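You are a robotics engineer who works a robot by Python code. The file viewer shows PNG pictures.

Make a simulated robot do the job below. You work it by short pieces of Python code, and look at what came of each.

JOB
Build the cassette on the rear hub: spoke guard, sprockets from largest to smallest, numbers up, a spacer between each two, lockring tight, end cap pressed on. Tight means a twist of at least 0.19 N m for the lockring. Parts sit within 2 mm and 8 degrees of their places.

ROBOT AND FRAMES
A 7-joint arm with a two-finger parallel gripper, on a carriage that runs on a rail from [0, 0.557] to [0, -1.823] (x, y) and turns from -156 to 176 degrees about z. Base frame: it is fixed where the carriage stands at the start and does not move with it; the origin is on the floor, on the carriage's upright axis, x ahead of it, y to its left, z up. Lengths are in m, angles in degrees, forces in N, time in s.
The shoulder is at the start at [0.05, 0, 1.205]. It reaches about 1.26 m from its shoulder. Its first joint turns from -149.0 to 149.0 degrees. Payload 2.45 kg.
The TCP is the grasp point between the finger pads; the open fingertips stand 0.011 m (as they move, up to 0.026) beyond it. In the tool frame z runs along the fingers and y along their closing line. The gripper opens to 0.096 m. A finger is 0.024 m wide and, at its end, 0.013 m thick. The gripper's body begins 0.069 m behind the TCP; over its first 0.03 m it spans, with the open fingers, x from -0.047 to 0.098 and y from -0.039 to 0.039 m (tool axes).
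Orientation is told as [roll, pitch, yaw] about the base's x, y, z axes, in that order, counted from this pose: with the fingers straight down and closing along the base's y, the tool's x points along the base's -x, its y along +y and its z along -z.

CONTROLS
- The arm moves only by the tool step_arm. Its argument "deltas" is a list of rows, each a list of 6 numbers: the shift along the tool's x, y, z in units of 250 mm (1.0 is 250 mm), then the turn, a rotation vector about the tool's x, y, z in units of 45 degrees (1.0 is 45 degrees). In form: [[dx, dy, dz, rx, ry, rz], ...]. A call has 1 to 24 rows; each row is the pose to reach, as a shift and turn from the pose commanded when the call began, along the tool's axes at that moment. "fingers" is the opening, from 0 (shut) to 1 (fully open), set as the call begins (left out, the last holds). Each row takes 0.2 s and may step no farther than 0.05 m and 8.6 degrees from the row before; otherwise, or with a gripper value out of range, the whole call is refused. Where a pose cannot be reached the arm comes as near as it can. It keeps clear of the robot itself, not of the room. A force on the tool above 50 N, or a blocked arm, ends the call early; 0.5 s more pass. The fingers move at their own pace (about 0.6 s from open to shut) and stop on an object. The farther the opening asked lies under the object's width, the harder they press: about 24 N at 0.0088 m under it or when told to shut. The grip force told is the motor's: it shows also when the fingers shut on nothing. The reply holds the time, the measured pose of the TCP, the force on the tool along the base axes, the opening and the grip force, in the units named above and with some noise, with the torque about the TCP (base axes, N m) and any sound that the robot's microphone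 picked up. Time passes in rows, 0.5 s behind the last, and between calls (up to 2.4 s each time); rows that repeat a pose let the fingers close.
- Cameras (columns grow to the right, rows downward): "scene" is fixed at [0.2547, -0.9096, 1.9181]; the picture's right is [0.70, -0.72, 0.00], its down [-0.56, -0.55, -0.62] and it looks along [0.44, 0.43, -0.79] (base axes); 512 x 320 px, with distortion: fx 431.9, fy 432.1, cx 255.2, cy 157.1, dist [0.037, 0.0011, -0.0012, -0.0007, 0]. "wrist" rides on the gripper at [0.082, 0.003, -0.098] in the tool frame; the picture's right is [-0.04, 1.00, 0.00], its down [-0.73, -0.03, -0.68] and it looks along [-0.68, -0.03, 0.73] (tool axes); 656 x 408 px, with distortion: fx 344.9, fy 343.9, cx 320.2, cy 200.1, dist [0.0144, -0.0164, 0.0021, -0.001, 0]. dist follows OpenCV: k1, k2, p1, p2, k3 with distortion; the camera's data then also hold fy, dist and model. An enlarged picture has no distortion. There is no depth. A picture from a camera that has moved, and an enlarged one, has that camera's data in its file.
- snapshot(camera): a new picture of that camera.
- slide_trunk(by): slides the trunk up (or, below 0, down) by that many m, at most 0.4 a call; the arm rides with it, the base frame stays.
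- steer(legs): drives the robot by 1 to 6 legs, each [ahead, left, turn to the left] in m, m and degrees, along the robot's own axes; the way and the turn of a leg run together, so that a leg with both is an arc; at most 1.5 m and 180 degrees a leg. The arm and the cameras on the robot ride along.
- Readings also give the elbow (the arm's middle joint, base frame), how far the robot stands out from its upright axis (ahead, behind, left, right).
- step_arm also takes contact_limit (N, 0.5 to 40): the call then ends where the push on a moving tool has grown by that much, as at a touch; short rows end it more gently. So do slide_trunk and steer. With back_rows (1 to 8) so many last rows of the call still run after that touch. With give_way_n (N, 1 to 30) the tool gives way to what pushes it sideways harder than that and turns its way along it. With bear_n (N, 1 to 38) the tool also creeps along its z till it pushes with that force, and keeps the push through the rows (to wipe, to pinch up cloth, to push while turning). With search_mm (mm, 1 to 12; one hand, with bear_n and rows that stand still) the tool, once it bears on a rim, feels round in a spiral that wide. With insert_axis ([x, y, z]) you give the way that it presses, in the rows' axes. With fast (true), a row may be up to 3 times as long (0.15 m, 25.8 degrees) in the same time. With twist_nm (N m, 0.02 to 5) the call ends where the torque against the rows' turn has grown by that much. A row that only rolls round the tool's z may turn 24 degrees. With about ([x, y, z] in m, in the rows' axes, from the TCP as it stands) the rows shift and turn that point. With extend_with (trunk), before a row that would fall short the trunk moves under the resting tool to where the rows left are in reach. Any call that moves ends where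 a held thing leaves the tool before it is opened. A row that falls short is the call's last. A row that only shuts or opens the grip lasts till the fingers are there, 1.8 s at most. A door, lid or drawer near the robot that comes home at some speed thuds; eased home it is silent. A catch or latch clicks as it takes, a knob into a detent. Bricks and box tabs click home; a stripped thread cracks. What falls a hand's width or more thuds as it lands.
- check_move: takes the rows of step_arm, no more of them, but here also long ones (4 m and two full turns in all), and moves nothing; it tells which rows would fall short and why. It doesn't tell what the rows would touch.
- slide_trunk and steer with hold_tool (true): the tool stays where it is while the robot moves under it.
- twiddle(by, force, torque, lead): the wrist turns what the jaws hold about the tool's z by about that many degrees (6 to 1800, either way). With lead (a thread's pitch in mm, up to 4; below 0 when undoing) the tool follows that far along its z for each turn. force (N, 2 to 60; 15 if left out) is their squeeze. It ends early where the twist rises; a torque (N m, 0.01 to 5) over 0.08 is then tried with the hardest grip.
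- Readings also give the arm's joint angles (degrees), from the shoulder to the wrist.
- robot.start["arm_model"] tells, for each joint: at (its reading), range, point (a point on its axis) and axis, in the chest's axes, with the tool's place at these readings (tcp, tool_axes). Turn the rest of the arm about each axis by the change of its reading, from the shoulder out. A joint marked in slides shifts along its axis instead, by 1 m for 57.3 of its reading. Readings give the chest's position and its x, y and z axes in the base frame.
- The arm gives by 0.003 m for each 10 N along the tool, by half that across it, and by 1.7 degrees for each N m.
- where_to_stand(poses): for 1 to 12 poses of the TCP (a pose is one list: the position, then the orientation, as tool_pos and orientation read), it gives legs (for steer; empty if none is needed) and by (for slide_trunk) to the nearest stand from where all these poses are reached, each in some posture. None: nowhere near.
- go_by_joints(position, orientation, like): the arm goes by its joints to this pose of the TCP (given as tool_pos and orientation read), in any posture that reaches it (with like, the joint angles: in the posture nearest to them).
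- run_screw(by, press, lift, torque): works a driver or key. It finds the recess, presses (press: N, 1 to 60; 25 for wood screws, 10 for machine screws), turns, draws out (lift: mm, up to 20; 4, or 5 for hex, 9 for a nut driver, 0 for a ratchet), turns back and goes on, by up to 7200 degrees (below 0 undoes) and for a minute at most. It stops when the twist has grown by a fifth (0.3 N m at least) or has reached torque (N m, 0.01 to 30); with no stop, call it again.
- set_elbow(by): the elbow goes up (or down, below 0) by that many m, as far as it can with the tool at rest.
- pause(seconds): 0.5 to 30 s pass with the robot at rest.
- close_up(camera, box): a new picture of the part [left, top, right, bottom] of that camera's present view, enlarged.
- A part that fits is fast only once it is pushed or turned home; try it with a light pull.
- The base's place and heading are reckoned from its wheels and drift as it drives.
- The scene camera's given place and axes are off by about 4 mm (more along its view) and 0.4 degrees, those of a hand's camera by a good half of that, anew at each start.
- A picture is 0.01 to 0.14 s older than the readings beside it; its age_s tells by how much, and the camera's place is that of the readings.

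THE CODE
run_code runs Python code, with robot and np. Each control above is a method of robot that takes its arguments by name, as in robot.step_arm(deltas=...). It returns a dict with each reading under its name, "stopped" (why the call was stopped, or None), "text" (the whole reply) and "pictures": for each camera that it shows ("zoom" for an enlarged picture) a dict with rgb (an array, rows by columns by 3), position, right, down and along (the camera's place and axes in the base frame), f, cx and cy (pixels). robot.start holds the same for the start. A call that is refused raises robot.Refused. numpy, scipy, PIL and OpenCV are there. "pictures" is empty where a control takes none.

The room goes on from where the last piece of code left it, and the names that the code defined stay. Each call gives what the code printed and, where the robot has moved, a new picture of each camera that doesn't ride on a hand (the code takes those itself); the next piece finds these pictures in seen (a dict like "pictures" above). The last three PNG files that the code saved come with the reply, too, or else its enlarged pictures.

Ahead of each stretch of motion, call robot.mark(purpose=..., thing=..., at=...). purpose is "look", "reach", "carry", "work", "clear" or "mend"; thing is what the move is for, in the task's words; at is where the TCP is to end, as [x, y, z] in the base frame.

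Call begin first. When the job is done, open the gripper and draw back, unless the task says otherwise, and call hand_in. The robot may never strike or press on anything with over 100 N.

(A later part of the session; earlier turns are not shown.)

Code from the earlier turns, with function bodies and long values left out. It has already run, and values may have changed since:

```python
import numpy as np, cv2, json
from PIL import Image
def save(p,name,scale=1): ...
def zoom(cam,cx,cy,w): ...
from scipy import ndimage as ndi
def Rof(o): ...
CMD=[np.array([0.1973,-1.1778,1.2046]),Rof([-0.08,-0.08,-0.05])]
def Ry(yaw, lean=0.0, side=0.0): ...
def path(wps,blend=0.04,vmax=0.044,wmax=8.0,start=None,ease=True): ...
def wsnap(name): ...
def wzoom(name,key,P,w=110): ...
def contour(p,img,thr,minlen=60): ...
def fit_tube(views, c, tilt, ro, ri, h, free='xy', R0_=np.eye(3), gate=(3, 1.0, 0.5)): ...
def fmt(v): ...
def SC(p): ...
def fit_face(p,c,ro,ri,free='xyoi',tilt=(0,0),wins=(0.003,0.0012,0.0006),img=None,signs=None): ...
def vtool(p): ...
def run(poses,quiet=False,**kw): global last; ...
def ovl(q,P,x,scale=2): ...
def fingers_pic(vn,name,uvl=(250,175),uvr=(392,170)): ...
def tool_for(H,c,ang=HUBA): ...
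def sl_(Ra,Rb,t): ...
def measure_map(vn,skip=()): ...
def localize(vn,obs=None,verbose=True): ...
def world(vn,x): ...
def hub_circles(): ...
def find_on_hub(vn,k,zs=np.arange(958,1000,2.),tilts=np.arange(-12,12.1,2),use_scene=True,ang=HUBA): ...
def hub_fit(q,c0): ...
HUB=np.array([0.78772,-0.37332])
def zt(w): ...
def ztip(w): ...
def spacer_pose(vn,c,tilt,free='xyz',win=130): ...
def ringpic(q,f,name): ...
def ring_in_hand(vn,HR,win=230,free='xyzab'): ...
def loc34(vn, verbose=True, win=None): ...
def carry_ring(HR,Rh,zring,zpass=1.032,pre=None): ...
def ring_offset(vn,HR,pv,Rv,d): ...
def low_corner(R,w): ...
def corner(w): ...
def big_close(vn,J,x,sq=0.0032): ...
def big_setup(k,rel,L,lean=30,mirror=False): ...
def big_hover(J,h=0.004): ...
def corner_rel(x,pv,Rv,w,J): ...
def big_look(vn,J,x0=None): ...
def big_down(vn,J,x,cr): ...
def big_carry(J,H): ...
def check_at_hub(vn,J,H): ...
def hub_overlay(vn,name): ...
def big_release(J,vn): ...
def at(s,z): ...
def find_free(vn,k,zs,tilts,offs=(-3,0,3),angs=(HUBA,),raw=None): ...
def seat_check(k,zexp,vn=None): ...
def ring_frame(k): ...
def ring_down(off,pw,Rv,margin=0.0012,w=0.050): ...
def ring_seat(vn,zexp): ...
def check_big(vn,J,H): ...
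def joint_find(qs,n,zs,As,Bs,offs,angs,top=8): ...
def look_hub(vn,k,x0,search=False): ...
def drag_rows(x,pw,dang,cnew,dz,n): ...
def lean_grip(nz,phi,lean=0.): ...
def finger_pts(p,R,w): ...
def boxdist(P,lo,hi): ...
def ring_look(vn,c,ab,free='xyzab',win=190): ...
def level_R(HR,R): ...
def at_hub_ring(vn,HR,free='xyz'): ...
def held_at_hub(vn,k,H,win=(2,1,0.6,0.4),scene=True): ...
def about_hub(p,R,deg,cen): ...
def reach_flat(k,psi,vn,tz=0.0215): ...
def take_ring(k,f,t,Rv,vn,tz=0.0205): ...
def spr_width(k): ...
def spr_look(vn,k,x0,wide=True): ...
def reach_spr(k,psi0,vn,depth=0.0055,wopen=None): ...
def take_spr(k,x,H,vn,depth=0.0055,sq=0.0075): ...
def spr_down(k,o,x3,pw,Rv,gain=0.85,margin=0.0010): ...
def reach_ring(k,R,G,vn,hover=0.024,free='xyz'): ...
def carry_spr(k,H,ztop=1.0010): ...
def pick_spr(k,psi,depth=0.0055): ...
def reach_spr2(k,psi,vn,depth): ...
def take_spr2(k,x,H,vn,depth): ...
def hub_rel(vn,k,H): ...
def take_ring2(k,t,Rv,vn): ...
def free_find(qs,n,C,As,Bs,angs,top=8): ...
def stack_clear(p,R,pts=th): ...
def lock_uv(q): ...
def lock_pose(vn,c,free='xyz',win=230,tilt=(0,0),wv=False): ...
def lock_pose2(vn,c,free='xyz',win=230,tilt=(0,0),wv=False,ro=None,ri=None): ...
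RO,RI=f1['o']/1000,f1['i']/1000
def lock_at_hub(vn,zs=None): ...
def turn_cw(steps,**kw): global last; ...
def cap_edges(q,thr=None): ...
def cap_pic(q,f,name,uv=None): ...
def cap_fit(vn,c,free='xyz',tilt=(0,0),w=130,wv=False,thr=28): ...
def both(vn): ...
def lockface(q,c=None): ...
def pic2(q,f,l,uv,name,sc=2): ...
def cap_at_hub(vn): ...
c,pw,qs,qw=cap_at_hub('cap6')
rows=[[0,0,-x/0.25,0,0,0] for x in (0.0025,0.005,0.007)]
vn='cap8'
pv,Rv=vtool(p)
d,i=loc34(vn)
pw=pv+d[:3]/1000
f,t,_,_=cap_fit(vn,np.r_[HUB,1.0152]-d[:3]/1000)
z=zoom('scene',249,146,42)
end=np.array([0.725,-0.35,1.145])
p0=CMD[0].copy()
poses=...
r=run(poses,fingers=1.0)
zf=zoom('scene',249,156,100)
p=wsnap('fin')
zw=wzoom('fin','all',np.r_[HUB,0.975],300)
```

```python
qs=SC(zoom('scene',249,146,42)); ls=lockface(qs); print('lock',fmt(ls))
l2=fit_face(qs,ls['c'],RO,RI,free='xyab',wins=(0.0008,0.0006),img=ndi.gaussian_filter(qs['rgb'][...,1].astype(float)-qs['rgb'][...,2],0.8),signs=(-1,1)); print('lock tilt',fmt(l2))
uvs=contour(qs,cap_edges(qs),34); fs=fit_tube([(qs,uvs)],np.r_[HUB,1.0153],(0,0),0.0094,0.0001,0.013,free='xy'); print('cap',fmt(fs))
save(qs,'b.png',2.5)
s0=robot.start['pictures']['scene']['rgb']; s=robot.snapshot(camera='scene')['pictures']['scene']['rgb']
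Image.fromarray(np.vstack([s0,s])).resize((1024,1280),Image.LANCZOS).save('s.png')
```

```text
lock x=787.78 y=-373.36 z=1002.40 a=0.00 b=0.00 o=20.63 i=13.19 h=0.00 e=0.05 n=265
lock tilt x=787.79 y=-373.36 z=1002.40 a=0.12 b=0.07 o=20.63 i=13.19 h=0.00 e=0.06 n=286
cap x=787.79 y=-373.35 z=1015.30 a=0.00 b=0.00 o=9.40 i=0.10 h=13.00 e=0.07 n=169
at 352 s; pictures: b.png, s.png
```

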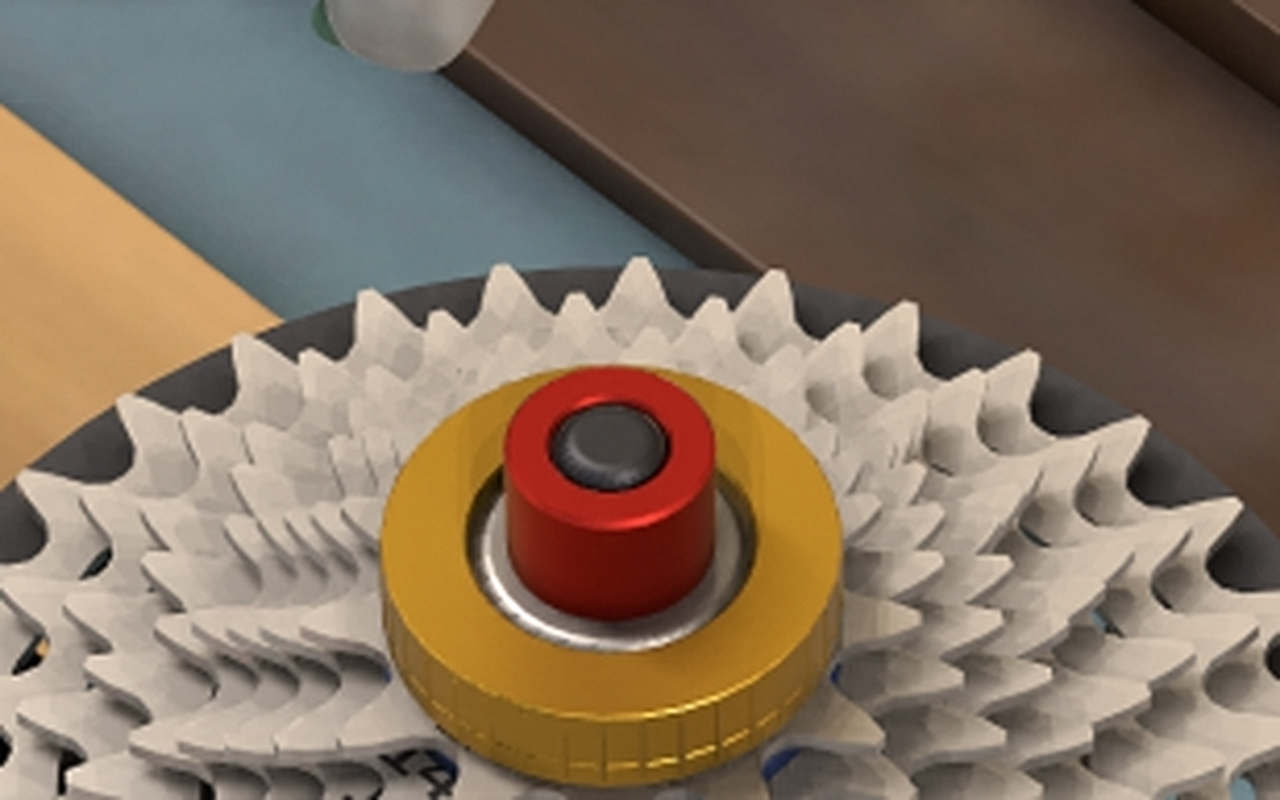

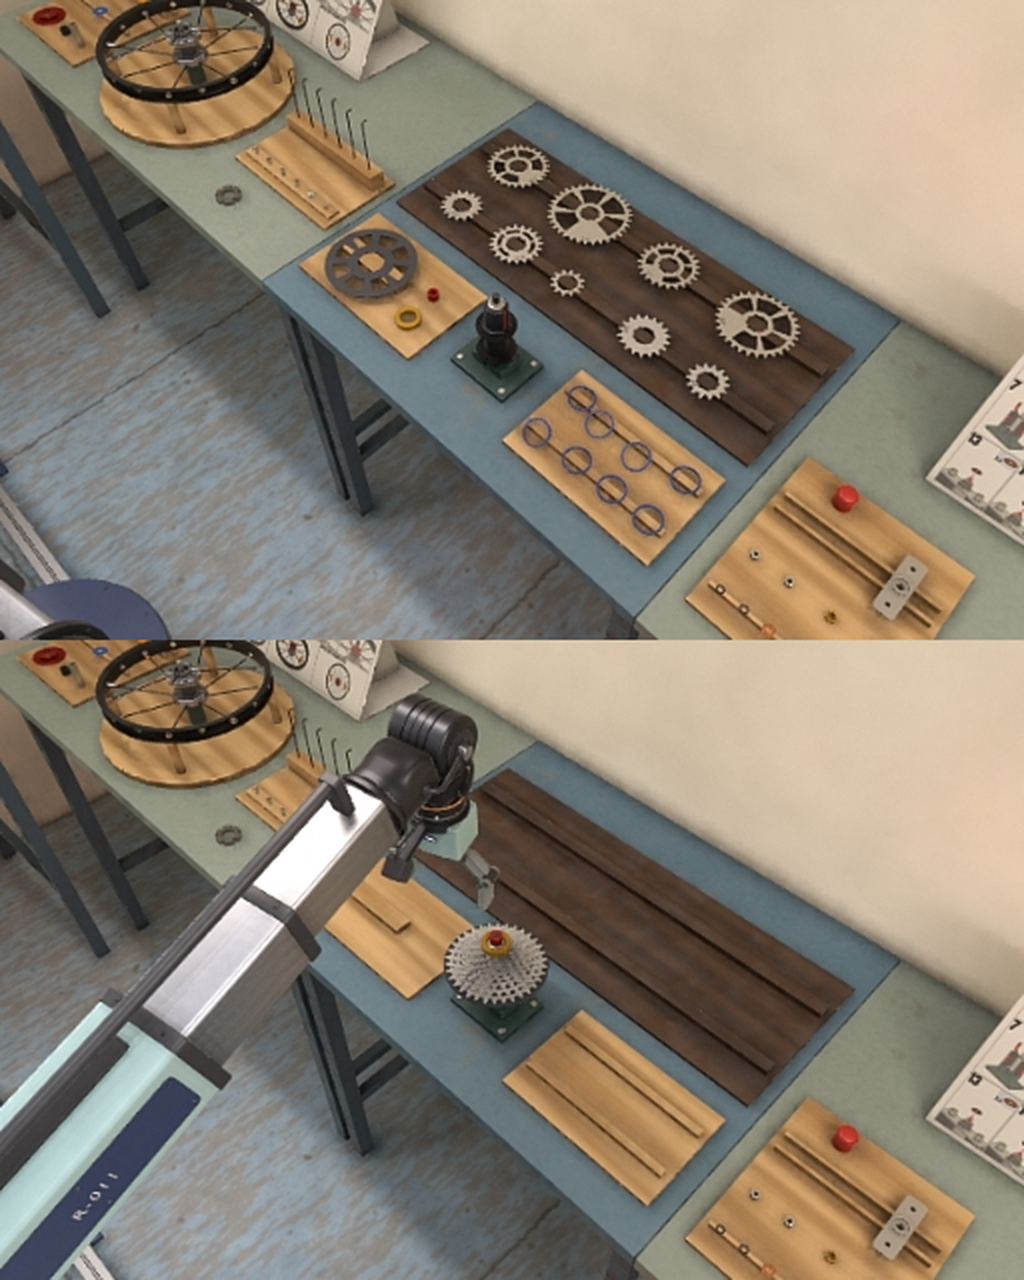

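Request:
hand_in()

```text
Handed in.
```

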